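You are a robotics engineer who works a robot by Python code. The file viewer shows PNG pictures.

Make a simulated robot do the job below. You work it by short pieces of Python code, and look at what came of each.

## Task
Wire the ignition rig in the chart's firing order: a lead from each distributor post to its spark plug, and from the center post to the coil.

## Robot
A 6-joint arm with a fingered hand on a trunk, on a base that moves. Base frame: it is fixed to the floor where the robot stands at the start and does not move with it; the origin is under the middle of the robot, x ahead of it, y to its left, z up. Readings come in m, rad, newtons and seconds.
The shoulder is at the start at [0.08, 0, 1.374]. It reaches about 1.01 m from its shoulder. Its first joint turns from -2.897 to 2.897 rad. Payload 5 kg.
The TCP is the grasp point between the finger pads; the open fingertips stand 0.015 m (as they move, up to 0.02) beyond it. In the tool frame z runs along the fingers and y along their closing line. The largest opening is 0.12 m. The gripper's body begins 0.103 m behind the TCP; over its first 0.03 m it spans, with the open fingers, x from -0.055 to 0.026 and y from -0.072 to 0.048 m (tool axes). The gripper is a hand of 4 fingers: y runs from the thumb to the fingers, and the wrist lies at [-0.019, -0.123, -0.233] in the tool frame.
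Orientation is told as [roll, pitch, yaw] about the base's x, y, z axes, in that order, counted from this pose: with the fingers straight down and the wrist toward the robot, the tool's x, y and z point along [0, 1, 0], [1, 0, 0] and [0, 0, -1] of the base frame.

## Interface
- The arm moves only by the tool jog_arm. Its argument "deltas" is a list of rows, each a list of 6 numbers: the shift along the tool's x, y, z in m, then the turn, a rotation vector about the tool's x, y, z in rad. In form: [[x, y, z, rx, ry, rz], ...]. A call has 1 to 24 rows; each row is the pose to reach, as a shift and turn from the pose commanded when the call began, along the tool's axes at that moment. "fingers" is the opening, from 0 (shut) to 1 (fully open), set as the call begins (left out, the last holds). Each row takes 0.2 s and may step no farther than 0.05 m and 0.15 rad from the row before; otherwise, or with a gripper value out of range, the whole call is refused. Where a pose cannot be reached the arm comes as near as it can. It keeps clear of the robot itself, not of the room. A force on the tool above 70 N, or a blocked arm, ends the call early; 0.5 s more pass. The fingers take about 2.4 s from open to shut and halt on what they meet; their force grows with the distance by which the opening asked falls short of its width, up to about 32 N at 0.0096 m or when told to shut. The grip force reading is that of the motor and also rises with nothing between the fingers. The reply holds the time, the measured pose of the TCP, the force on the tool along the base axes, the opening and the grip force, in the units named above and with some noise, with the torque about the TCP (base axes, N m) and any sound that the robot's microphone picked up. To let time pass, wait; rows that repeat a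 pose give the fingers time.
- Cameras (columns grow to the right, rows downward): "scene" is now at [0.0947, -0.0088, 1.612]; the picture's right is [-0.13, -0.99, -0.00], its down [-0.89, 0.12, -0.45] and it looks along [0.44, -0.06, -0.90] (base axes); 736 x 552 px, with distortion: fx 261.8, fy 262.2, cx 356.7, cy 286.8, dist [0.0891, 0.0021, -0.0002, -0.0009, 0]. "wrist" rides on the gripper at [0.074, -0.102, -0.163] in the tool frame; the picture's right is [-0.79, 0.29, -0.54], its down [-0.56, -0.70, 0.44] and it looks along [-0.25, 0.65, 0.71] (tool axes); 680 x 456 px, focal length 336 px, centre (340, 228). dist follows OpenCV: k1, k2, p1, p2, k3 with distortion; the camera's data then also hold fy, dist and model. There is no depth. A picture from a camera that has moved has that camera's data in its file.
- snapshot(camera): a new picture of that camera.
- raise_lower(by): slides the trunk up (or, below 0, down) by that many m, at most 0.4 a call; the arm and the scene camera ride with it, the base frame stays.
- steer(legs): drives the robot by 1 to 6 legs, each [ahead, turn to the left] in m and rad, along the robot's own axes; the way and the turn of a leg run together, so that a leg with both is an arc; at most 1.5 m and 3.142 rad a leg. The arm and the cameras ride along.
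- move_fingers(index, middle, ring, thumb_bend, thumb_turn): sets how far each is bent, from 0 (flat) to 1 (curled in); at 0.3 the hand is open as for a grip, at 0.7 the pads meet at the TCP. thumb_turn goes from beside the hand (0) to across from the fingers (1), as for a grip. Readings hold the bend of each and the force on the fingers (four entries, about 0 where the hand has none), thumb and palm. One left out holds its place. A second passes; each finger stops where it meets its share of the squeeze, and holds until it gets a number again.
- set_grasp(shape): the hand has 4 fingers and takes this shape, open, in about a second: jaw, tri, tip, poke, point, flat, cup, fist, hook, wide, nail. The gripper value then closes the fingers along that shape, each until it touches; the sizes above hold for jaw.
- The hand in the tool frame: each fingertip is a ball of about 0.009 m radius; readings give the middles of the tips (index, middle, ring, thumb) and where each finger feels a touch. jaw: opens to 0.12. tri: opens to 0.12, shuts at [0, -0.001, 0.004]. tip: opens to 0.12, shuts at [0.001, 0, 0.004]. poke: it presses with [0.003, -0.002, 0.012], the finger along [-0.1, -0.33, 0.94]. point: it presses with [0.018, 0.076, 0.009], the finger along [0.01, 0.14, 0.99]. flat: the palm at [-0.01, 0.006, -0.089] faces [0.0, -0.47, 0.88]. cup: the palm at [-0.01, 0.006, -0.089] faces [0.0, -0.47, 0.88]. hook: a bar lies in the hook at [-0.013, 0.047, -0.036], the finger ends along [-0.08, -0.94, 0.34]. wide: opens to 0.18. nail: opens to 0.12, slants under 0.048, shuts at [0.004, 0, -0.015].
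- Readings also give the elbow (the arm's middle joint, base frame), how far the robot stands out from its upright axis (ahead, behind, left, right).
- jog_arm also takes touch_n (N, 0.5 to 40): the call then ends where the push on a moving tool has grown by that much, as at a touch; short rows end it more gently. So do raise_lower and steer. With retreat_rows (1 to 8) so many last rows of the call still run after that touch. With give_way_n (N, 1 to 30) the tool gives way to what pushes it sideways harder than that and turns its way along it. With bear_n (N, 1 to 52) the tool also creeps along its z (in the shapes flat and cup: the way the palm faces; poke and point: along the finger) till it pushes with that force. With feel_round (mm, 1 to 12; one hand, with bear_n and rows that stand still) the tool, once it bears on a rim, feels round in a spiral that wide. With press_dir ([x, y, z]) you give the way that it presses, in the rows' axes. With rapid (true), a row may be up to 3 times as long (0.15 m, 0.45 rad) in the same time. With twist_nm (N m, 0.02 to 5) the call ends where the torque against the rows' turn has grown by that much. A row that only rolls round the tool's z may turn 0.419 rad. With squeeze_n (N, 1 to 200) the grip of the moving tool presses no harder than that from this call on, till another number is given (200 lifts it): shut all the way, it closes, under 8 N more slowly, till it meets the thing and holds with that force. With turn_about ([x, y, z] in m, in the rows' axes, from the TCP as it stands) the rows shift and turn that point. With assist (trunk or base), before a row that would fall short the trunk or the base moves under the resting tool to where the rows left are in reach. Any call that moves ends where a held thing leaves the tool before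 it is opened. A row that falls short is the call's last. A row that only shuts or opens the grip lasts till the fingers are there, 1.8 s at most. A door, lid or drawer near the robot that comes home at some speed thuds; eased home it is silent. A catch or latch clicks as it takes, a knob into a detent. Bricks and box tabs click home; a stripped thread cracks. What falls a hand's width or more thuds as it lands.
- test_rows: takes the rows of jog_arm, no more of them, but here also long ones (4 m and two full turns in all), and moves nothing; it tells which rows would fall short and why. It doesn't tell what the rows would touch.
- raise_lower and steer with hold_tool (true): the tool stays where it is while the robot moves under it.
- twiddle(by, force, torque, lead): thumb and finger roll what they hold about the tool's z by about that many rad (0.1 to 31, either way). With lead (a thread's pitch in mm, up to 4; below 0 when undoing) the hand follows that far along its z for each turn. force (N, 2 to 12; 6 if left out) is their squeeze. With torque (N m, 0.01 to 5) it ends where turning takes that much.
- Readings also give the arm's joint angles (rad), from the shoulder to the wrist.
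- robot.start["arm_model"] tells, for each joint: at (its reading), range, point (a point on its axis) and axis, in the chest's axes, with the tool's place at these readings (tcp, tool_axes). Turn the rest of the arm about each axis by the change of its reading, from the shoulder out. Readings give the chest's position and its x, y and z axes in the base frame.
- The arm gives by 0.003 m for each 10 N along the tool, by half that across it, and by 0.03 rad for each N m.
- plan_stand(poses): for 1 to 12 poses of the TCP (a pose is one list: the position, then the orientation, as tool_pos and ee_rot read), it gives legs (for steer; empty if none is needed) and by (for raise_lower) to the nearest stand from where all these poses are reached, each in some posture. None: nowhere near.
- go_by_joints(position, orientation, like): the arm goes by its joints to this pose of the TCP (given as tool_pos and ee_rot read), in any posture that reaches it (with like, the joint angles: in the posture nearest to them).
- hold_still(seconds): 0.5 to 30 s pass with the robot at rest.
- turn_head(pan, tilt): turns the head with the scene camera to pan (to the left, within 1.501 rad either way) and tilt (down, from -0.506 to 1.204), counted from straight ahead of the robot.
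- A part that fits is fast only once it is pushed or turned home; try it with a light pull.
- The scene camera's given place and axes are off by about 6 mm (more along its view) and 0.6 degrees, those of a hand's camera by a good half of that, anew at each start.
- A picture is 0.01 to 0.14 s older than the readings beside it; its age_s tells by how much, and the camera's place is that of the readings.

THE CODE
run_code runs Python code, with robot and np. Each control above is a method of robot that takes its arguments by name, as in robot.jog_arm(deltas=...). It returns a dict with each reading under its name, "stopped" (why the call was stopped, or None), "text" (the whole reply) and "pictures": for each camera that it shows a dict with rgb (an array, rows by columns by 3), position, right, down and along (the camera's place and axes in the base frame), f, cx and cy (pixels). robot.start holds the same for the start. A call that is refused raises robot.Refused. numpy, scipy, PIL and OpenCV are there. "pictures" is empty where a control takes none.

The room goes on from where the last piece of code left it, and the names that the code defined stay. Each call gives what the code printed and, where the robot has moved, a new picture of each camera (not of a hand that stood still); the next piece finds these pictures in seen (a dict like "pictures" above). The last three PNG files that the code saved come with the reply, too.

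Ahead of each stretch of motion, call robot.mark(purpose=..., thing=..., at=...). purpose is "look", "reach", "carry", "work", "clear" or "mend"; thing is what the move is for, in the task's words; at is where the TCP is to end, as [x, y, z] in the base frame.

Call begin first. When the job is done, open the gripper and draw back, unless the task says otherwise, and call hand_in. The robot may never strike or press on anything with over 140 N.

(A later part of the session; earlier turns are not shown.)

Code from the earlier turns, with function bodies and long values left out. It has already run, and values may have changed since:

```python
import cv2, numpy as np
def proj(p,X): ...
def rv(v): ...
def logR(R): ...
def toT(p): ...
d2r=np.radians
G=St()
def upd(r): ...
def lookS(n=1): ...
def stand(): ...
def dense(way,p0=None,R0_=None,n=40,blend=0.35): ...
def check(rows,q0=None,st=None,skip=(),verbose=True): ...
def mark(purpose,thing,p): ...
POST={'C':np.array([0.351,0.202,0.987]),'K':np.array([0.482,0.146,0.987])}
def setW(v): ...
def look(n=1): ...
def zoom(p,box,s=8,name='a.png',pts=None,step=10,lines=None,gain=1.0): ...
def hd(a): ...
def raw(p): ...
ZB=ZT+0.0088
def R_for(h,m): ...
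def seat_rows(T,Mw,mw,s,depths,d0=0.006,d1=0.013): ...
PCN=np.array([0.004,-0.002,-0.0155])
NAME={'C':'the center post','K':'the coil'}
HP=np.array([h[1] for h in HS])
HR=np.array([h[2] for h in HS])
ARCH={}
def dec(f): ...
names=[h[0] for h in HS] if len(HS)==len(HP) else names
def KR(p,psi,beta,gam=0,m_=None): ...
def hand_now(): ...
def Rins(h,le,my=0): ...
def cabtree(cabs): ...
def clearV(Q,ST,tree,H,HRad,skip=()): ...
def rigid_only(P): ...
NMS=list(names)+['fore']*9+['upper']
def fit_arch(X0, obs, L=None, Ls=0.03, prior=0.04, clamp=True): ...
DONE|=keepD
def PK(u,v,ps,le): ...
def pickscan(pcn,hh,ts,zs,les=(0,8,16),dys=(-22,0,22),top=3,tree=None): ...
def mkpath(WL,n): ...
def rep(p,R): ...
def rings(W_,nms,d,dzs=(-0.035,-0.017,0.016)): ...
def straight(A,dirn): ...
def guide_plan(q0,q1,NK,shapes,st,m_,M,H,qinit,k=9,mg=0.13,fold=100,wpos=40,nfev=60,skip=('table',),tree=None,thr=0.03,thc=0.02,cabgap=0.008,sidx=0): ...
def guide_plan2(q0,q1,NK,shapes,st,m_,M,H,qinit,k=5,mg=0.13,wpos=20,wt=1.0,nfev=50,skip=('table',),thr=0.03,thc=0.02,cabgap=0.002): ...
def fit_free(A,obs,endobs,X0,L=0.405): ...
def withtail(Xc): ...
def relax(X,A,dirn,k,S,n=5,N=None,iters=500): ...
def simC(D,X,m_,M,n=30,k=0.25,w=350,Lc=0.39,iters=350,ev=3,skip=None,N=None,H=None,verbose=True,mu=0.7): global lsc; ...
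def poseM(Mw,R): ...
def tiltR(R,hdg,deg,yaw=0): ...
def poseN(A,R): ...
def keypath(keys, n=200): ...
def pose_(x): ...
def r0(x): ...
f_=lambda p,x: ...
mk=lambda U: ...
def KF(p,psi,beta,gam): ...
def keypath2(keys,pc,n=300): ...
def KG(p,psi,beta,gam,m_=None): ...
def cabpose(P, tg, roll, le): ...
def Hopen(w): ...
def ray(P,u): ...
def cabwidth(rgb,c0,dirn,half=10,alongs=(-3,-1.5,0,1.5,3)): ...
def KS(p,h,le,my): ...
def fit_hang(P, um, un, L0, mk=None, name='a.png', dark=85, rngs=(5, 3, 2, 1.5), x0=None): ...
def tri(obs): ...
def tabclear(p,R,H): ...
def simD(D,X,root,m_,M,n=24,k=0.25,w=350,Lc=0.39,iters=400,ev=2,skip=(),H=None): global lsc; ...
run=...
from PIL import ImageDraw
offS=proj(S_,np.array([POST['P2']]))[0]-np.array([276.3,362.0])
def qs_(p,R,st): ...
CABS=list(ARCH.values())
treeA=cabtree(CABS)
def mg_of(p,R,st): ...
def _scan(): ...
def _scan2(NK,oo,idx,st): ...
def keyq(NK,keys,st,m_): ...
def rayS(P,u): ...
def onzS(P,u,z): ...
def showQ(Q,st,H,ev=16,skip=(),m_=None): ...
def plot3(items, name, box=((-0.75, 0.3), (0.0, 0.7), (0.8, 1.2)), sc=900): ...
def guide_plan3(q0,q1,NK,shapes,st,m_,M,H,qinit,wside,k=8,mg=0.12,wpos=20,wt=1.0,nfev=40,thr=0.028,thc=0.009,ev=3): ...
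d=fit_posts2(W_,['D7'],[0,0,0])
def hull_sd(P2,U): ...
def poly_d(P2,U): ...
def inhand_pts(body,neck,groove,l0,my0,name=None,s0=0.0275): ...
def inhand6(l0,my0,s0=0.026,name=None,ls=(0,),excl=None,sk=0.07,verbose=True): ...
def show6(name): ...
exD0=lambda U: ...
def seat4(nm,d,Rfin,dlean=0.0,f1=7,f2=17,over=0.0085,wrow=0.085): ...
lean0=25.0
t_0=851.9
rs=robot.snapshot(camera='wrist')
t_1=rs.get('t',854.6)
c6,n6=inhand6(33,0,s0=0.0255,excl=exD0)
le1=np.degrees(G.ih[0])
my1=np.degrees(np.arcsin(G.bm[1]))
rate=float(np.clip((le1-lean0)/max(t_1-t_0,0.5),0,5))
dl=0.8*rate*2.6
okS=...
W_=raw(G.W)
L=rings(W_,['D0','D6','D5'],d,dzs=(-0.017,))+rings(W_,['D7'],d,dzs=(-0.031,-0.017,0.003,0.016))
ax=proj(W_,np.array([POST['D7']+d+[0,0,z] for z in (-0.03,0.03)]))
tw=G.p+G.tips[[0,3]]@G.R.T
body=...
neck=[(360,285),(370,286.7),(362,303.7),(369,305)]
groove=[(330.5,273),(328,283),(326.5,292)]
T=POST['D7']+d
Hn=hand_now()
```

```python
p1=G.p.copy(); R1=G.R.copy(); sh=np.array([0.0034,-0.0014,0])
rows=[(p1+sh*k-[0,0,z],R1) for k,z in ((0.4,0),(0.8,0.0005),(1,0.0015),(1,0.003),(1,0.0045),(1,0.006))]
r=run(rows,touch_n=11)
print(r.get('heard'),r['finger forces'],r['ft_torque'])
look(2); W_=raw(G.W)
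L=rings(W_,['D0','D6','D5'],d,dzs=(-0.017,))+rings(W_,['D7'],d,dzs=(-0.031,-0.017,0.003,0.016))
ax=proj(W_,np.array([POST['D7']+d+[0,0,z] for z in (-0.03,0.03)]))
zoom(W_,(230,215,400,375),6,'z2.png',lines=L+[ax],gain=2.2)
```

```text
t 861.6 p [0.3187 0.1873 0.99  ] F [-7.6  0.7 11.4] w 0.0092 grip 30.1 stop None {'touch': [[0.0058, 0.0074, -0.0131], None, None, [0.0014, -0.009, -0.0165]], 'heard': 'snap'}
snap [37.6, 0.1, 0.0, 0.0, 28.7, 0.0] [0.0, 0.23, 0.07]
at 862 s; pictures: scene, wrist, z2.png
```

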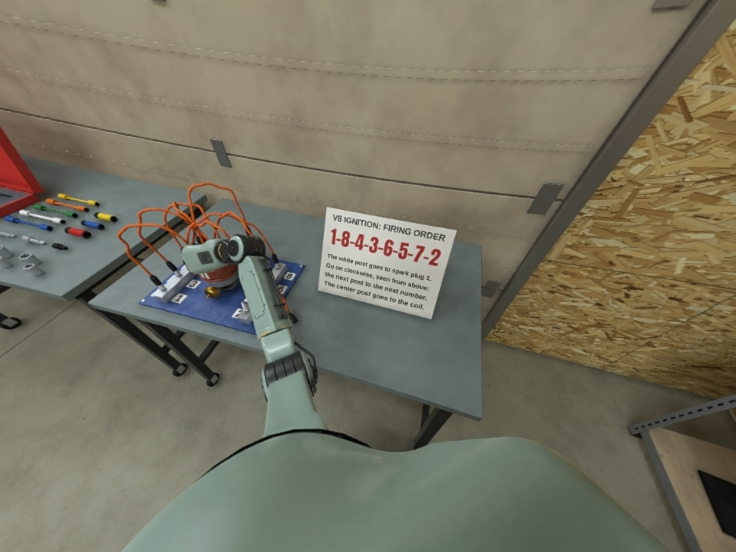

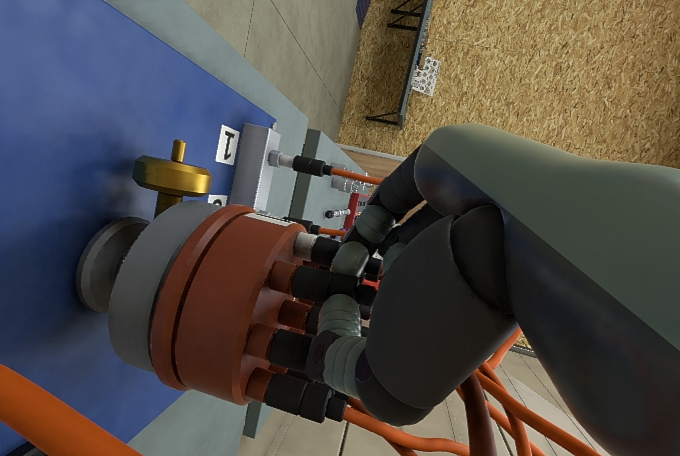

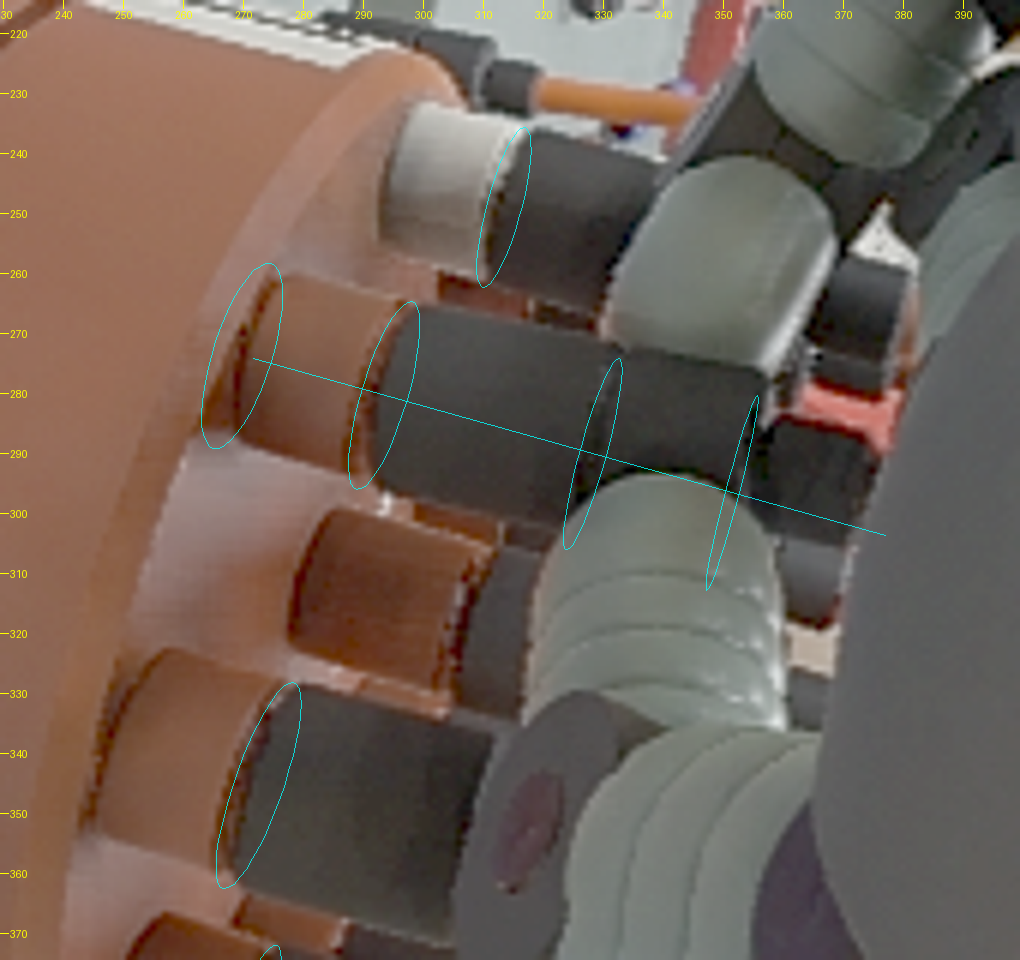

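```python
DONE.add('D7')
S=lookS(3)
zoom(S,(220,215,340,350),8,'z.png',gain=1.3)
for u in ((294.5,320),(291,314)):
    print(onzS(S,np.array(u)+[-3,3],ZB).round(3))
print(dec(hand_now))
Ho=Hopen(0.0195)
for hdg in (212,222,232):
  for up in (0.006,0.012):
    o=[]
    for k in (0,0.004,0.008,0.014,0.022,0.035):
        p=G.p-d+[0.0,0.0,0.002]+hd(d2r(hdg))*k+[0,0,up*k/0.022]; P=p+Ho@G.R.T; ob=rigid_only(P)
        o.append('%.1f/%.1f/%.1f'%tuple((ob[k_]-HR).min()*1e3 for k_ in ('D0','D7','D6')))
    print(hdg,up,o)
```

```text
[ 0.266 -0.099  0.828]
[ 0.284 -0.077  0.828]
() P=HP.copy(); dI=(G.tips[0]-HP[0]); dT=(G.tips[3]-HP[10]); L180:; i=next(range(10)); P[i]=(P[i]+=(dI*max(0,(1-(i/9))))); goto 180; L252:; L278:; i=next(range(10)); P[(10+i)]=(P[(10+i)]+=(dT*max(0,(1-(i/9))))); goto 278; L356:; return P
212 0.006 ['-1.6/-3.5/1.4', '1.4/-3.4/5.5', '4.4/-2.2/9.5', '9.5/1.0/15.3', '16.8/7.0/23.1', '29.4/18.6/36.1']
212 0.012 ['-1.6/-3.5/1.4', '1.4/-2.9/5.8', '4.5/-1.0/10.2', '10.0/3.2/16.4', '18.2/9.2/24.9', '32.2/21.8/39.2']
222 0.006 ['-1.6/-3.5/1.4', '1.9/-2.7/5.3', '5.2/-1.0/9.0', '10.6/2.8/14.3', '18.2/9.1/21.8', '31.0/21.0/34.5']
222 0.012 ['-1.6/-3.5/1.4', '1.9/-2.3/5.6', '5.3/0.0/9.5', '11.1/4.7/15.4', '19.5/11.4/23.7', '33.7/24.2/37.7']
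232 0.006 ['-1.6/-3.5/1.4', '2.2/-2.1/5.0', '5.8/0.1/8.1', '11.5/4.4/13.1', '19.3/10.4/20.2', '32.3/20.8/32.6']
232 0.012 ['-1.6/-3.5/1.4', '2.2/-1.7/5.3', '5.9/1.0/8.7', '12.0/6.1/14.2', '20.6/12.2/22.2', '34.9/24.1/35.9']
at 862 s; pictures: z.png
```

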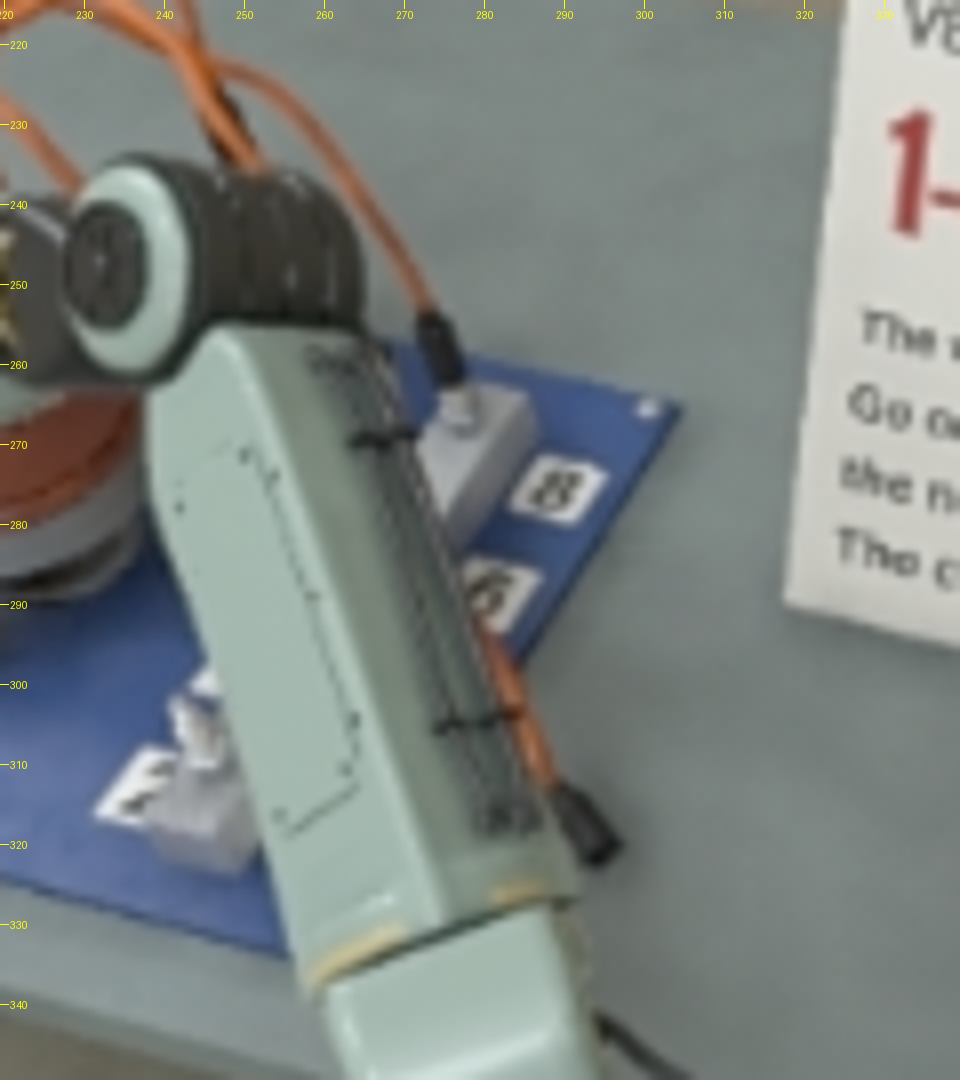

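```python
R1=G.R.copy(); p1=G.p.copy()
mark('clear','lead on '+NAME['D7'],p1+hd(d2r(228))*0.09+[0,0,0.02])
sh=np.array([-0.0035,0.0003,0.006])
r=run([(p1+sh*0.6,R1),(p1+sh,R1),(p1+sh,R1)],fingers=0.165)
print(r['finger forces'],G.tips.round(4))
look(1); W_=raw(G.W)
L=rings(W_,['D0','D6','D5'],d,dzs=(-0.017,))+rings(W_,['D7'],d,dzs=(-0.017,0.003,0.016))
zoom(W_,(230,215,400,375),6,'z2.png',lines=L,gain=2.2)
```

```text
t 862.5 p [0.3188 0.1867 0.9871] F [-0.8 -3.1  0.2] w 0.0211 grip 0.1 stop None {'touch': [[-0.0009, 0.0278, -0.0103], None, None, None]}
[2.0, 0.0, 0.1, 0.0, 0.1, 0.1] [[ 0.0039  0.0203 -0.015 ]
 [-0.0109 -0.0048 -0.0559]
 [-0.0322 -0.0083 -0.0635]
 [ 0.0027 -0.0213 -0.0155]]
at 863 s; pictures: scene, wrist, z2.png
```

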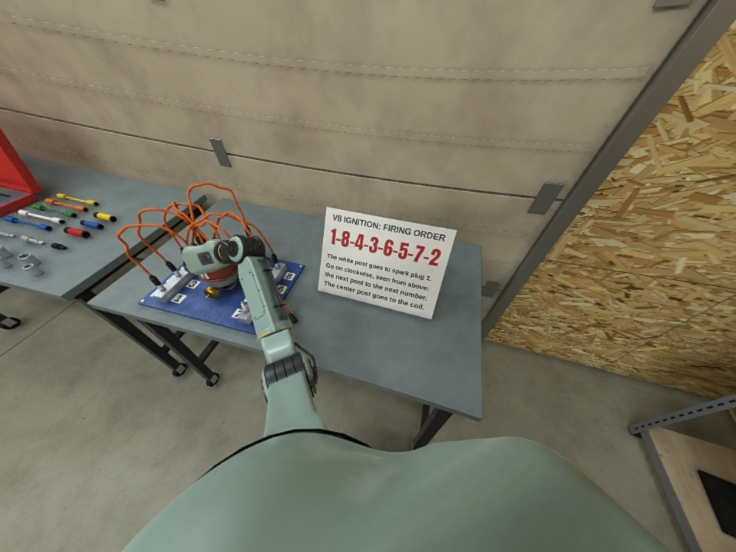

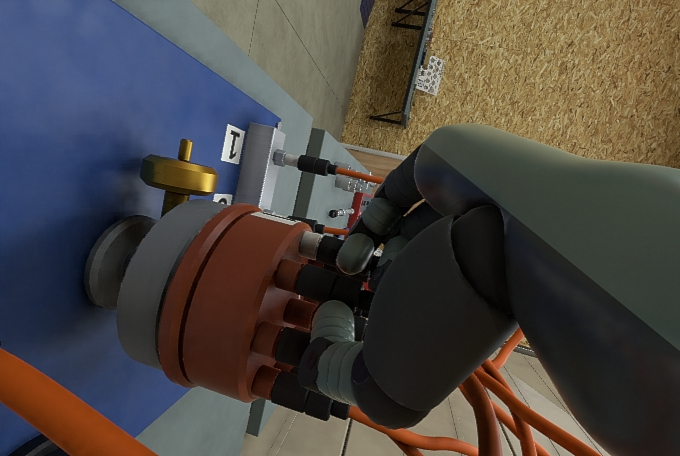

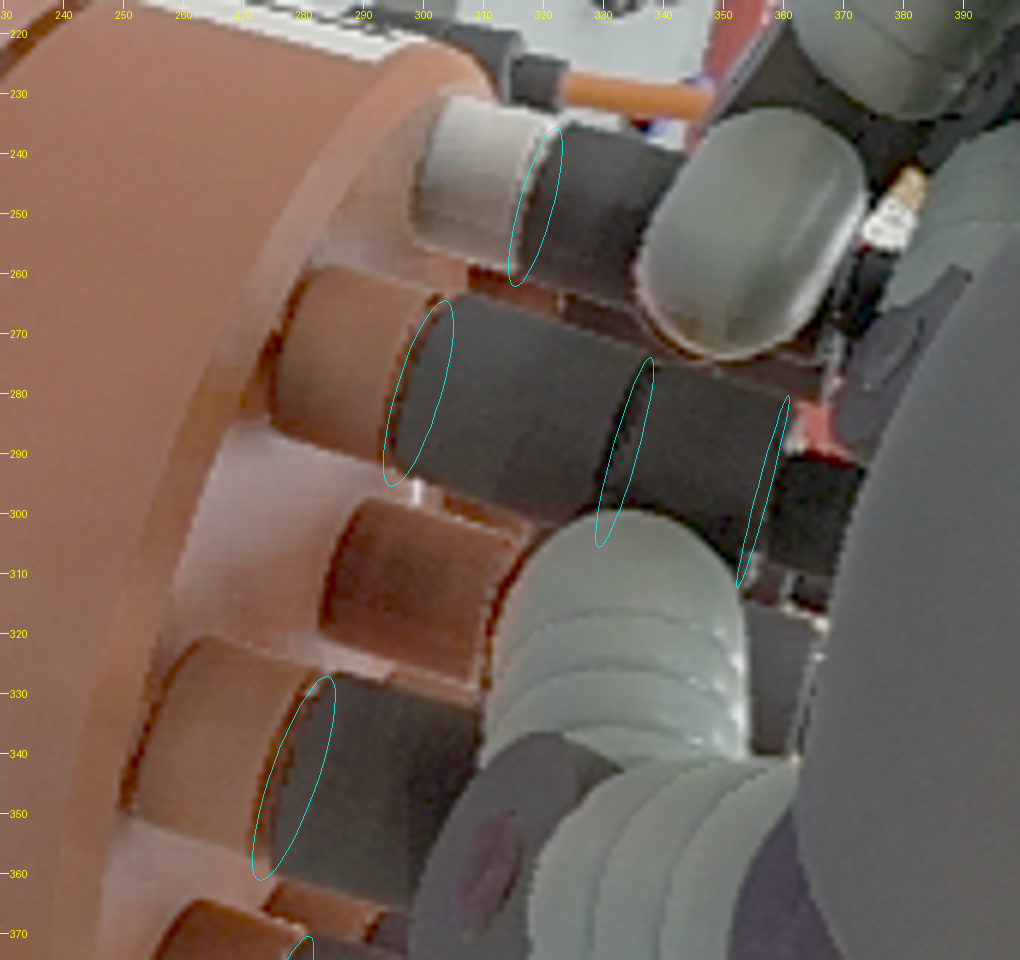

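```python
R1=G.R.copy(); p1=G.p.copy()
pw=p1+hd(d2r(226))*0.10+[0,0,0.02]
Dw=dense([(p1+hd(d2r(229))*0.02+[0,0,0.006],R1),(pw,R1)])
ks=np.array([0.003,0.008,0.016,0.028,0.045,0.065,0.083,0.095,0.1])
rows=[(p1+hd(d2r(229-3*k/0.1))*k+[0,0,0.02*(k/0.1)**0.8],R1) for k in ks]
cc=check(rows,st=stand(),skip=('table',),verbose=True)
Q=np.array(cc['qs']); showQ(Q,stand(),hand_now(),ev=2)
r=run(rows)
print(r['finger forces'])
S=lookS(3)
zoom(S,(190,190,340,350),6,'z.png',gain=1.3)
```

```text
rows 9 clear (-0.004, 'idx', 'D7', 0) joint margin 0.69 max step 0.08 end q [ 0.23  0.47  1.78  0.68 -1.31 -1.79]
0 [0.309 0.173 0.994] [ 0.22  0.67  1.37  0.72 -1.14 -1.93] r -0 idx c 9 flange elb [ 0.02 -0.25  1.01] wr [ 0.26 -0.03  1.13]
2 [0.3   0.164 0.998] [ 0.22  0.64  1.43  0.72 -1.16 -1.91] r 6 thumb c 17 flange elb [ 0.02 -0.25  1.  ] wr [ 0.25 -0.04  1.13]
4 [0.28  0.143 1.004] [ 0.22  0.58  1.56  0.7  -1.22 -1.86] r 30 idx c 30 thumb elb [ 0.   -0.27  0.99] wr [ 0.23 -0.06  1.14]
6 [0.254 0.116 1.01 ] [ 0.23  0.5   1.72  0.69 -1.29 -1.81] r 66 idx c 39 thumb elb [-0.01 -0.28  0.97] wr [ 0.21 -0.09  1.15]
8 [0.241 0.104 1.013] [ 0.23  0.47  1.78  0.68 -1.31 -1.79] r 76 thumb c 45 thumb elb [-0.02 -0.29  0.96] wr [ 0.19 -0.1   1.15]
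t 864.9 p [0.2499 0.1151 1.0063] F [-0.1  0.1 -0.3] w 0.021 grip 0.1 stop None {}
[0.0, 0.1, 0.0, 0.0, 0.0, 0.0]
at 865 s; pictures: scene, wrist, z.png
```

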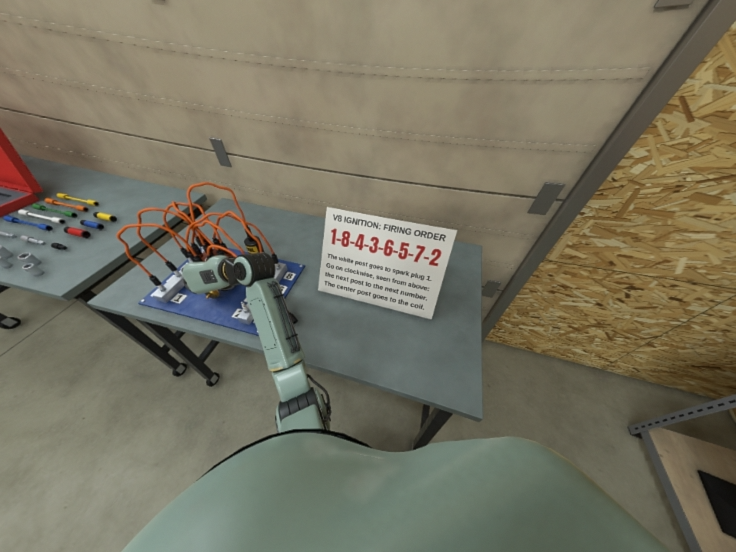

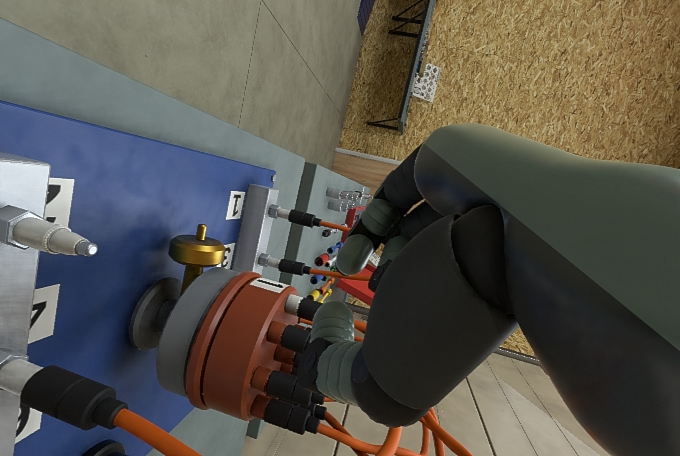

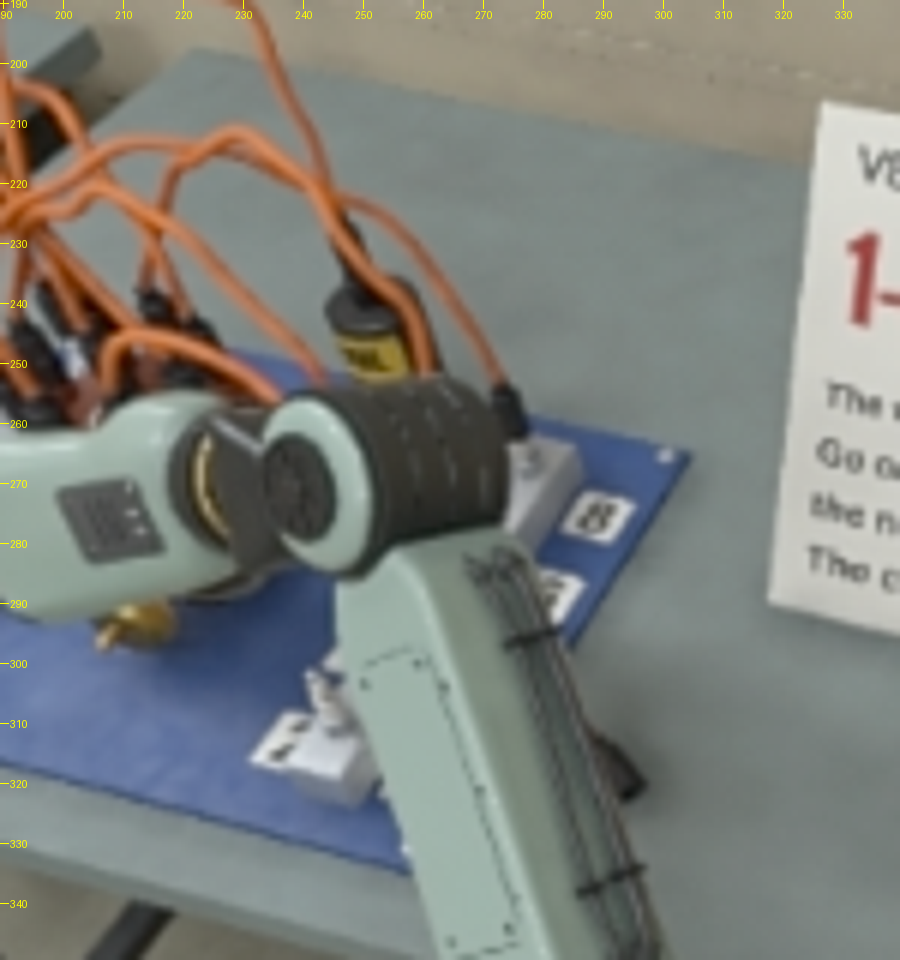

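```python
print(offS if 'offS' in globals() else None)
chk=np.array([POST['P2'],POST['P8']+[0,0,0.025],[0.186,-0.021,0.8285],[0.521,-0.021,0.8285]])
print(proj(S,chk).round(1))
oS=np.array([-2.0,3.0])
W9=[(0.3104,0.1756,1.011),(0.308,0.165,1.045),(0.303,0.13,1.066),(0.297,0.08,1.05),(0.295,0.03,0.995),(0.293,-0.02,0.915),(0.29,-0.065,0.835)]
C9,l9=mkpath(W9,40); print(l9)
zoom(S,(190,220,320,340),7,'z.png',gain=1.3,lines=[proj(S,C9)-oS],pts=proj(S,chk)-oS)
W_=raw(toT(seen['wrist'])) if False else None
setW(seen['wrist']); W_=raw(G.W)
zoom(W_,(250,300,550,456),3.5,'z2.png',gain=1.5,lines=[proj(W_,C9[:22]),proj(W_,ARCH['P4D2'])])
```

```text
[-3.7619  3.1624]
[[238.1 304.5]
 [270.7 255.3]
 [257.2 337.6]
 [302.9 266.9]]
0.39021103366352716
at 865 s; pictures: z.png, z2.png
```

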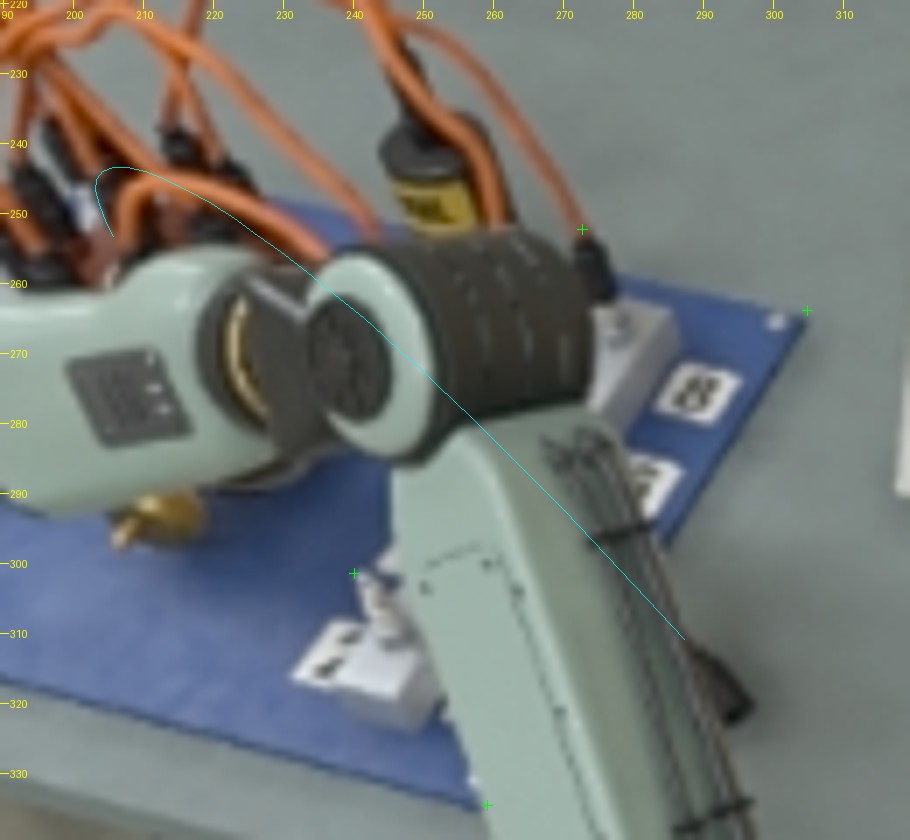

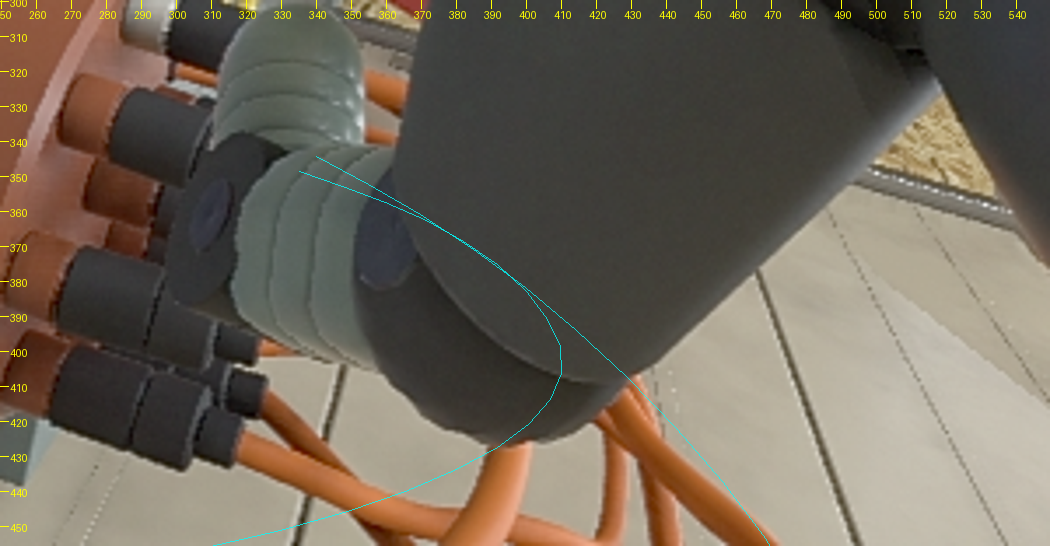

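```python
oS=np.array([-3.2,2.8])
im=zoom(S,(150,160,310,330),6,None,gain=1.3)
Dd=ImageDraw.Draw(im)
cols=dict(P6D4='cyan',P3D3='white',P5D5='yellow',KC='lime',P7D6='magenta',P4D2='blue',P8D1='black',P1D0='gray')
for k,A in ARCH.items():
    U=(proj(S,A)-oS-[150,160]+0.5)*6; Dd.line([tuple(u) for u in U],fill=cols[k],width=1); Dd.text(tuple(U[len(U)//2]),k,fill=cols[k])
im.save('z.png')
zoom(W_,(0,160,480,456),2.2,'z2.png',gain=1.4,lines=[proj(W_,ARCH['P4D2'][:5]),proj(W_,ARCH['P4D2'][12:]),proj(W_,np.array([POST['P2']+d,POST['P2']+d-[0,0,0.04]])),proj(W_,np.array([POST['P4']+d+[0,0,0.03],POST['P4']+d-[0,0,0.04]]))])
print(dec(fit_arch)); print(dec(simD))
```

```text
(X0,obs,L,Ls,prior,clamp) n=len(X0); B=bsp(9,n); C0=np.linalg.lstsq(B,X0,rcond=None)[0]; C0[0]=X0[0]; C0[-1]=X0[-1]; mk=fn{(x) return (B@np.r_[[[C0[0]],x.reshape(-1,3),[C0[-1]]]])}; res=fn{(x) X=mk(x); l=np.linalg.norm(np.diff(X,axis=0),axis=1); if TRUE L goto 206; L206:; o=[((l-l.mean())/0.001),[((l.sum()-0.39)/Ls)],(((X-X0)/prior).ravel()/3),(np.diff(X,2,axis=0).ravel()/0.003)]; if FALSE clamp goto 422; o.append(((X[1]-X[0])[:2]/0.002)); L422:; L426:; P=next(obs)#0; U=#1; sg=#2; o.append((seg_dist(np.array(U,float),proj(P,X))/sg)); goto 426; L566:; return np.concatenate(o)}; s=least_squares(res,C0[1:-1].ravel(),x_scale=0.01); X=mk(s.x); return [X,np.linalg.norm(np.diff(X,axis=0),axis=1).sum(),s.cost]
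(D,X,root,m_,M,n,k,w,Lc,iters,ev,skip,H) RP0=dict(RODP); l0=lsc; lsc=(Lc/24); RODP.update(w=w,wb=0,tk=0); E=env2(); L118:; sk=next(skip); E=E[(np.linalg.norm((E[[:,:3]]-(POST[sk]+(0, 0, 0.01))),axis=1)>0.02)]; goto 118; L244:; out=[]; N=None; L280:; p=next(subs(D,n))#0; R=#1; B_=neck_of(p,R,m_,M); Xp=X.copy(); X=(X+np.outer((np.linspace(0,1,len(X))**2),(B_-X[-1]))); L500:; it=next(range(2)); X=rodq(X,[root,np.array([0,0,k])],[B_,None],E,Xp,None,iters,False)#0; N=#1; fa=#2; fb=#3; goto 500; L606:; out.append([X.copy(),p,R]); goto 280; L682:; RODP.update(RP0); lsc=l0; L762:; Xc=next((out[::ev]+[out[-1]]))#0; p=#1; R=#2; e=(Xc[-3]-Xc[-1]); e=(e/=np.linalg.norm(e)); P=(p+(H@R.T)); d_=((cabtree([Xc[:-1]]).query(P)[0]-HR)-0.0035); ia=Xc[[:,2]].argmax(); print(Xc[-1].round(3),('chord %.3f'%np.linalg.norm((Xc[-1]-root))),('exit %.0f/%.0f'%[np.degrees(np.arctan2(e[1],e[0])),np.degrees(np.arcsin(e[2]))]),'apex',Xc[ia].round(3),'mid',Xc[12].round(3),('hand %.0f %s'%[(d_.min()*1000.0),names[d_.argmin()]]),('loops %.3f'%(treeA.query(Xc[3:])[0].min()-0.007))); goto 762; L1622:; return out; PUSH_EXC_INFO; RODP.update(RP0); lsc=l0
at 865 s; pictures: z.png, z2.png
```

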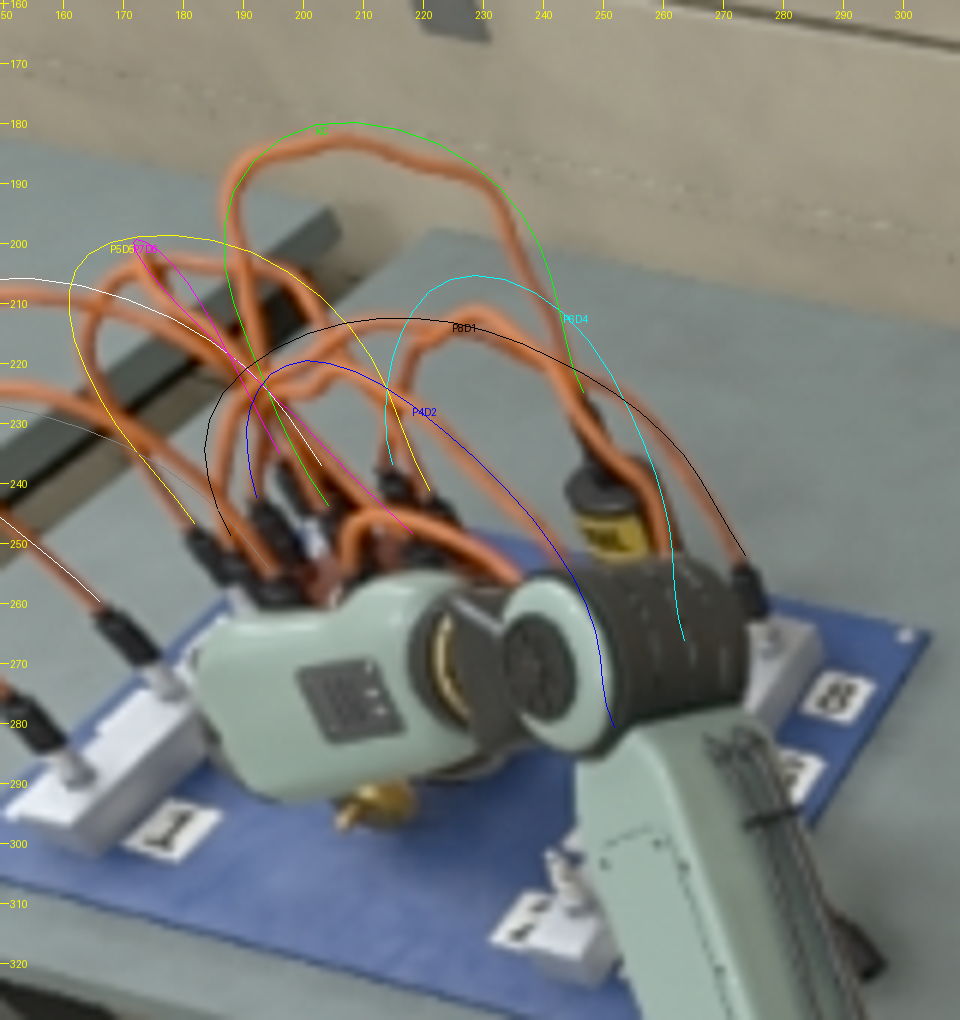

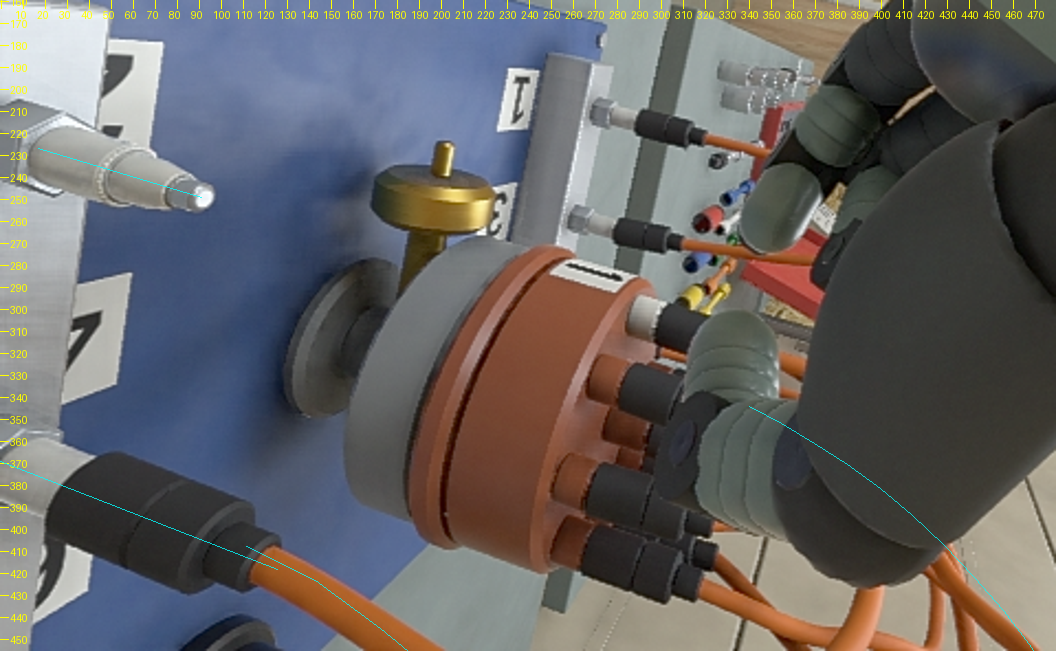

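```python
oS=np.array([-2.8,2.8])
Us=np.array([(207.3,253),(208.3,248.5),(213,245.6),(220,246.6),(228,250),(235,255),(281,293.5),(285,302.5),(288.7,311.5)])+oS
Uw=np.array([(395,428),(391,443),(384,455)])
nk9=onzS(S,np.array((289.3,313))+oS,0.832); mo9=onzS(S,np.array((295,321))+oS,ZB); print(nk9,mo9,np.linalg.norm(nk9-mo9),np.degrees(np.arctan2(*(mo9-nk9)[[1,0]])))
W9[-1]=tuple(nk9); C9,l9=mkpath(W9,25)
X9,l_,c_=fit_arch(C9,[(S,Us,0.6),(W_,Uw,2.0)],0.39,0.01,0.03,True)
print(l_,c_); print(X9[::2].round(3))
from scipy.spatial import cKDTree
P4d=mkpath(ARCH['P4D2'],200)[0]; X9d=mkpath(X9,200)[0]
dd,ii=cKDTree(P4d).query(X9d); j=dd.argmin(); print(dd[j],X9d[j],P4d[ii[j]])
zoom(S,(190,220,320,340),7,'z.png',gain=1.3,lines=[proj(S,X9)-oS],pts=Us-oS)
```

```text
[ 0.2856 -0.0711  0.832 ] [ 0.2642 -0.1022  0.8283] 0.037921940406253865 -124.58248186814146
0.39753216165219796 15.628820141457192
[[ 0.31   0.176  1.011]
 [ 0.312  0.158  1.038]
 [ 0.31   0.13   1.055]
 [ 0.307  0.098  1.059]
 [ 0.302  0.066  1.05 ]
 [ 0.3    0.04   1.031]
 [ 0.301  0.017  1.006]
 [ 0.304 -0.004  0.98 ]
 [ 0.306 -0.022  0.953]
 [ 0.307 -0.038  0.924]
 [ 0.303 -0.052  0.893]
 [ 0.295 -0.062  0.863]
 [ 0.286 -0.071  0.832]]
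0.015411852671942032 [0.3004 0.043  1.0338] [0.3158 0.0419 1.0326]
at 865 s; pictures: z.png
```

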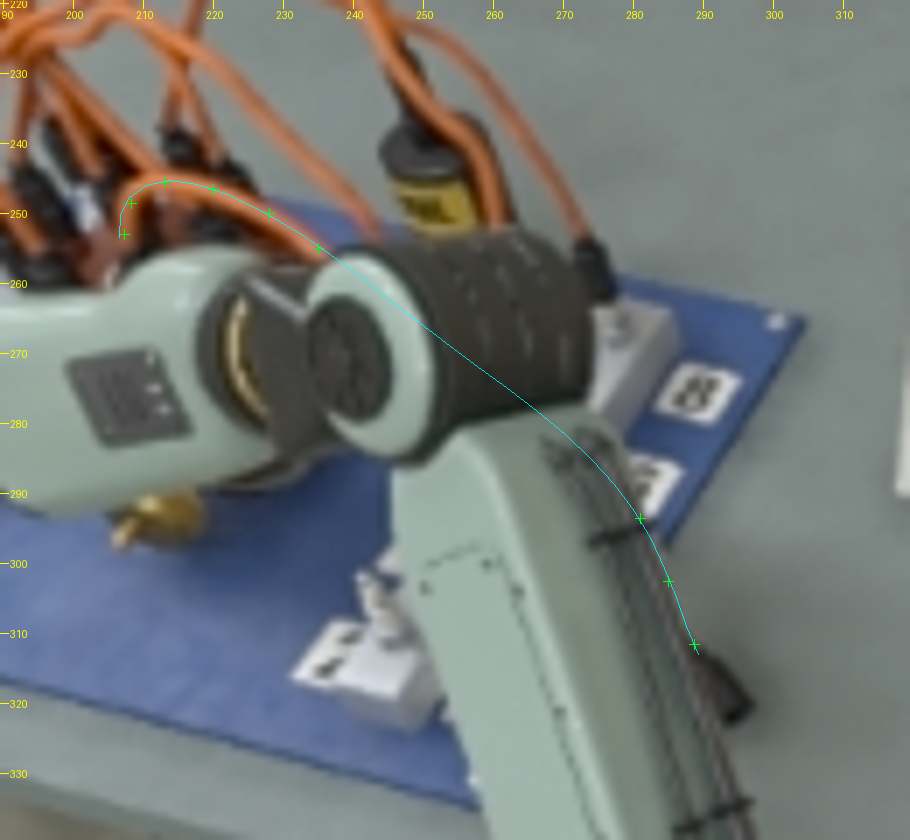

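```python
print([(n_,tuple(np.round(p_,3)),round(float(r_),3)) for n_,p_,r_ in zip(names,HP,HR) if n_ in ('ring','palm')])
a9=d2r(-124.6); M9w=mo9.copy()
Ho=Hopen(0.031); tr9=cKDTree(X9d)
for s_ in (0.027,0.02):
  for le in (-4,2,8):
    o=[]
    for ps in (-170,-155,-140,-125,-110,-95):
        pc=M9w-s_*hd(a9); p,R=PK(pc[0],pc[1],ps,le)
        dc=tr9.query(p+Ho@R.T)[0]-HR-0.0035
        o.append('%d: %.0f %s'%(ps,dc.min()*1e3,names[dc.argmin()]))
    print(s_,le,o)
pc=M9w-0.024*hd(a9); print(pc)
_=pickscan(pc[:2],-125,(-0.32,-0.27,-0.22),(1.31,1.36,1.42,1.48),(2,8),(-30,-15,0),12,treeA)
```

```text
[('ring', (np.float64(-0.033), np.float64(-0.005), np.float64(-0.077)), 0.009), ('ring', (np.float64(-0.034), np.float64(-0.002), np.float64(-0.066)), 0.01), ('ring', (np.float64(-0.034), np.float64(0.0), np.float64(-0.054)), 0.011), ('ring', (np.float64(-0.034), np.float64(0.014), np.float64(-0.051)), 0.011), ('ring', (np.float64(-0.034), np.float64(0.028), np.float64(-0.048)), 0.011), ('ring', (np.float64(-0.035), np.float64(0.031), np.float64(-0.068)), 0.011), ('ring', (np.float64(-0.036), np.float64(0.034), np.float64(-0.088)), 0.012), ('palm', (np.float64(0.008), np.float64(0.02), np.float64(-0.098)), 0.019), ('palm', (np.float64(0.007), np.float64(0.003), np.float64(-0.107)), 0.02), ('palm', (np.float64(0.005), np.float64(-0.013), np.float64(-0.116)), 0.021), ('palm', (np.float64(0.004), np.float64(-0.03), np.float64(-0.125)), 0.022), ('palm', (np.float64(-0.038), np.float64(0.02), np.float64(-0.098)), 0.02), ('palm', (np.float64(-0.037), np.float64(0.003), np.float64(-0.107)), 0.021), ('palm', (np.float64(-0.037), np.float64(-0.013), np.float64(-0.116)), 0.023), ('palm', (np.float64(-0.036), np.float64(-0.03), np.float64(-0.125)), 0.024)]
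0.027 -4 ['-170: -15 palm', '-155: -20 palm', '-140: -12 palm', '-125: -10 palm', '-110: -9 palm', '-95: -8 palm']
0.027 2 ['-170: -11 mid', '-155: -17 palm', '-140: -19 palm', '-125: -18 palm', '-110: -20 palm', '-95: -20 palm']
0.027 8 ['-170: -9 mid', '-155: -8 palm', '-140: -14 palm', '-125: -15 palm', '-110: -21 palm', '-95: -22 palm']
0.02 -4 ['-170: -11 palm', '-155: -14 palm', '-140: -10 ring', '-125: -9 ring', '-110: -2 palm', '-95: -3 palm']
0.02 2 ['-170: -10 mid', '-155: -22 palm', '-140: -14 palm', '-125: -13 palm', '-110: -13 palm', '-95: -15 palm']
0.02 8 ['-170: -13 mid', '-155: -14 palm', '-140: -18 palm', '-125: -18 palm', '-110: -22 palm', '-95: -26 palm']
[ 0.2778 -0.0824  0.8283]
[ 0.278 -0.082] -125 45
   sc 1.24 le 2 dy -30 t -0.32 z 1.48 mj 0.25 r 0.026 ring c 0.072 palm [ 0.49  0.67  0.6   0.64 -1.35 -1.72]
   sc 1.24 le 2 dy -30 t -0.27 z 1.48 mj 0.51 r 0.026 ring c 0.072 palm [ 0.54  0.48  0.94  0.63 -1.5  -1.66]
   sc 1.24 le 2 dy -30 t -0.32 z 1.42 mj 0.45 r 0.026 ring c 0.072 palm [ 0.49  0.59  0.93  0.63 -1.55 -1.57]
   sc 1.24 le 2 dy -30 t -0.22 z 1.48 mj 0.42 r 0.026 ring c 0.072 palm [ 0.59  0.35  1.16  0.62 -1.59 -1.65]
   sc 1.24 le 2 dy -30 t -0.27 z 1.42 mj 0.35 r 0.026 ring c 0.072 palm [ 0.54  0.45  1.17  0.63 -1.66 -1.55]
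   sc 1.24 le 2 dy -30 t -0.32 z 1.36 mj 0.30 r 0.026 ring c 0.072 palm [ 0.49  0.58  1.13  0.63 -1.7  -1.46]
   sc 1.24 le 2 dy -30 t -0.27 z 1.36 mj 0.21 r 0.026 ring c 0.072 palm [ 0.54  0.46  1.34  0.64 -1.8  -1.44]
   sc 1.24 le 2 dy -30 t -0.22 z 1.42 mj 0.27 r 0.026 ring c 0.072 palm [ 0.59  0.33  1.36  0.63 -1.74 -1.55]
   sc 1.22 le 2 dy -30 t -0.32 z 1.31 mj 0.19 r 0.026 ring c 0.072 palm [ 0.49  0.59  1.25  0.65 -1.81 -1.38]
   sc 1.21 le 2 dy 0 t -0.22 z 1.48 mj 0.26 r 0.024 ring c 0.065 palm [ 0.52  0.52  0.88  0.52 -1.75 -2.1 ]
   sc 1.21 le 2 dy 0 t -0.27 z 1.42 mj 0.19 r 0.024 ring c 0.065 palm [ 0.48  0.63  0.86  0.54 -1.81 -2.01]
   sc 1.18 le 2 dy -15 t -0.27 z 1.48 mj 0.39 r 0.024 ring c 0.066 palm [ 0.51  0.6   0.74  0.59 -1.56 -1.9 ]
at 865 s; pictures: none, as the robot has not moved
```

```python
def mrev(le,my=4.0): return np.array([-np.cos(d2r(le))*np.cos(d2r(my)),np.sin(d2r(my)),np.sin(d2r(le))*np.cos(d2r(my))])
def PKr(u,v,ps,le): return KR([u,v,0.83],ps,0,-1.2,mrev(le))
tree9=cabtree(list(CABS)+[X9[:-1]]) if not isinstance(CABS,dict) else None
print(type(CABS),len(CABS), dec(cabtree))
st_=stand()
for le in (5,12,20):
    for ps in (-145,-125,-105):
        p,R=PKr(pc[0],pc[1],ps,le)
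        dc=tr9.query(p+Ho@R.T)[0]-HR-0.0035
        o=[]
        for z in (1.31,1.40,1.48):
            st=[st_[0],st_[1],st_[2],z]; gg,q=mg_of(p,R,st); o.append('%.2f'%gg)
        gg,q=mg_of(p,R,st_)
        e=clearV(q[None],np.array([st_]),treeA,Ho,HR,('table',)) if q is not None else None
        print(le,ps,'lead %.0f %s'%(dc.min()*1e3,names[dc.argmin()]),o,None if q is None else q.round(2),'' if e is None else 'r %.0f %s c %.0f %s'%(e[2].min()*1e3,NMS[e[2].argmin()],e[3].min()*1e3,NMS[e[3].argmin()]))
for le in (5,12,20):
    for h in (-10,10,30,50,70):
        R=R_for(d2r(h),mrev(le)); p=POST['P2']+[0,0,0.027-0.0195]-R@PCN
        o=[]
        for z in (1.31,1.40,1.48):
            st=[st_[0],st_[1],st_[2],z]; gg,q=mg_of(p,R,st); o.append('%.2f'%gg)
        gg,q=mg_of(p,R,st_)
        e=clearV(q[None],np.array([st_]),treeA,HP,HR,('P2',)) if q is not None else None
        print('seat',le,h,o,None if q is None else q.round(2),'' if e is None else 'r %.0f %s c %.0f %s'%(e[2].min()*1e3,NMS[e[2].argmin()],e[3].min()*1e3,NMS[e[3].argmin()]))
```

```text
<class 'list'> 8 (cabs) L60:; X=next(cabs); L144:; a=next(zip(X[:-1],X[1:]))#0; b=#1; yield np.linspace(a,b,5); goto 144; L202:; yield np.concatenate([]); goto 60; L226:; return cKDTree(np.concatenate([])); b=?; a=?
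5 -145 lead 10 thumb ['-0.02', '0.19', '0.11'] [ 0.09  0.61  1.21 -0.69 -2.03  1.61] r 13 cam c -1 cam
5 -125 lead 14 palm ['0.12', '0.32', '0.52'] [ 0.08  0.5   1.41 -0.72 -1.88  1.28] r 27 thumb c 44 cam
5 -105 lead 10 palm ['0.29', '0.49', '0.59'] [ 0.1   0.39  1.58 -0.65 -1.72  0.97] r 40 thumb c 89 cam
12 -145 lead 2 palm ['-0.06', '0.17', '-9.00'] [ 0.1   0.69  1.06 -0.68 -2.07  1.58] r 2 cam c -8 cam
12 -125 lead 4 palm ['0.07', '0.27', '0.30'] [ 0.08  0.57  1.29 -0.74 -1.94  1.24] r 26 thumb c 35 cam
12 -105 lead -0 palm ['0.24', '0.43', '0.62'] [ 0.08  0.45  1.48 -0.72 -1.77  0.93] r 38 thumb c 82 cam
20 -145 lead -17 flange ['-0.08', '-9.00', '-9.00'] [ 0.11  0.8   0.84 -0.65 -2.09  1.56] r -5 cam c -14 cam
20 -125 lead -9 palm ['0.03', '0.24', '-9.00'] [ 0.07  0.65  1.12 -0.77 -1.98  1.2 ] r 24 thumb c 29 cam
20 -105 lead -11 palm ['0.19', '0.37', '0.42'] [ 0.06  0.51  1.36 -0.79 -1.82  0.89] r 30 cam c 75 palm
seat 5 -10 ['-9.00', '-9.00', '-9.00'] None 
seat 5 10 ['0.00', '-9.00', '-9.00'] [-0.3   0.61  0.84 -1.44 -1.71 -3.  ] r 10 ring c 57 idx
seat 5 30 ['-0.06', '0.09', '-9.00'] [-0.27  0.34  1.29 -1.44 -1.36  3.06] r 12 ring c 53 idx
seat 5 50 ['0.11', '-0.04', '0.33'] [-0.17  0.15  1.56 -1.33 -0.93  2.89] r 15 ring c 46 idx
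seat 5 70 ['0.27', '-0.11', '0.37'] [ 0.01  0.05  1.68 -0.95 -0.46  2.51] r 20 ring c 36 idx
seat 12 -10 ['-9.00', '-9.00', '-9.00'] None 
seat 12 10 ['-0.13', '-9.00', '-9.00'] [-0.3   0.6   0.95 -1.35 -1.72  3.13] r 16 ring c 57 idx
seat 12 30 ['0.11', '-0.11', '0.18'] [-0.27  0.34  1.37 -1.33 -1.39  2.89] r 18 ring c 53 idx
seat 12 50 ['0.33', '0.02', '0.05'] [-0.17  0.16  1.62 -1.17 -1.    2.67] r 21 ring c 46 idx
seat 12 70 ['0.28', '0.28', '0.05'] [ 0.01  0.06  1.75 -0.72 -0.58  2.22] r 26 ring c 35 idx
seat 20 -10 ['-9.00', '-9.00', '-9.00'] None 
seat 20 10 ['0.02', '0.03', '-9.00'] [-0.29  0.6   1.03 -1.26 -1.76  2.98] r 23 ring c 57 idx
seat 20 30 ['0.28', '0.03', '-0.00'] [-0.26  0.36  1.43 -1.21 -1.46  2.72] r 25 ring c 53 idx
seat 20 50 ['0.40', '0.28', '-0.02'] [-0.17  0.18  1.68 -1.02 -1.1   2.45] r 28 ring c 45 idx
seat 20 70 ['0.30', '0.29', '0.27'] [ 0.    0.08  1.81 -0.59 -0.76  2.  ] r 28 idx c 34 idx
at 865 s; pictures: none, as the robot has not moved
```

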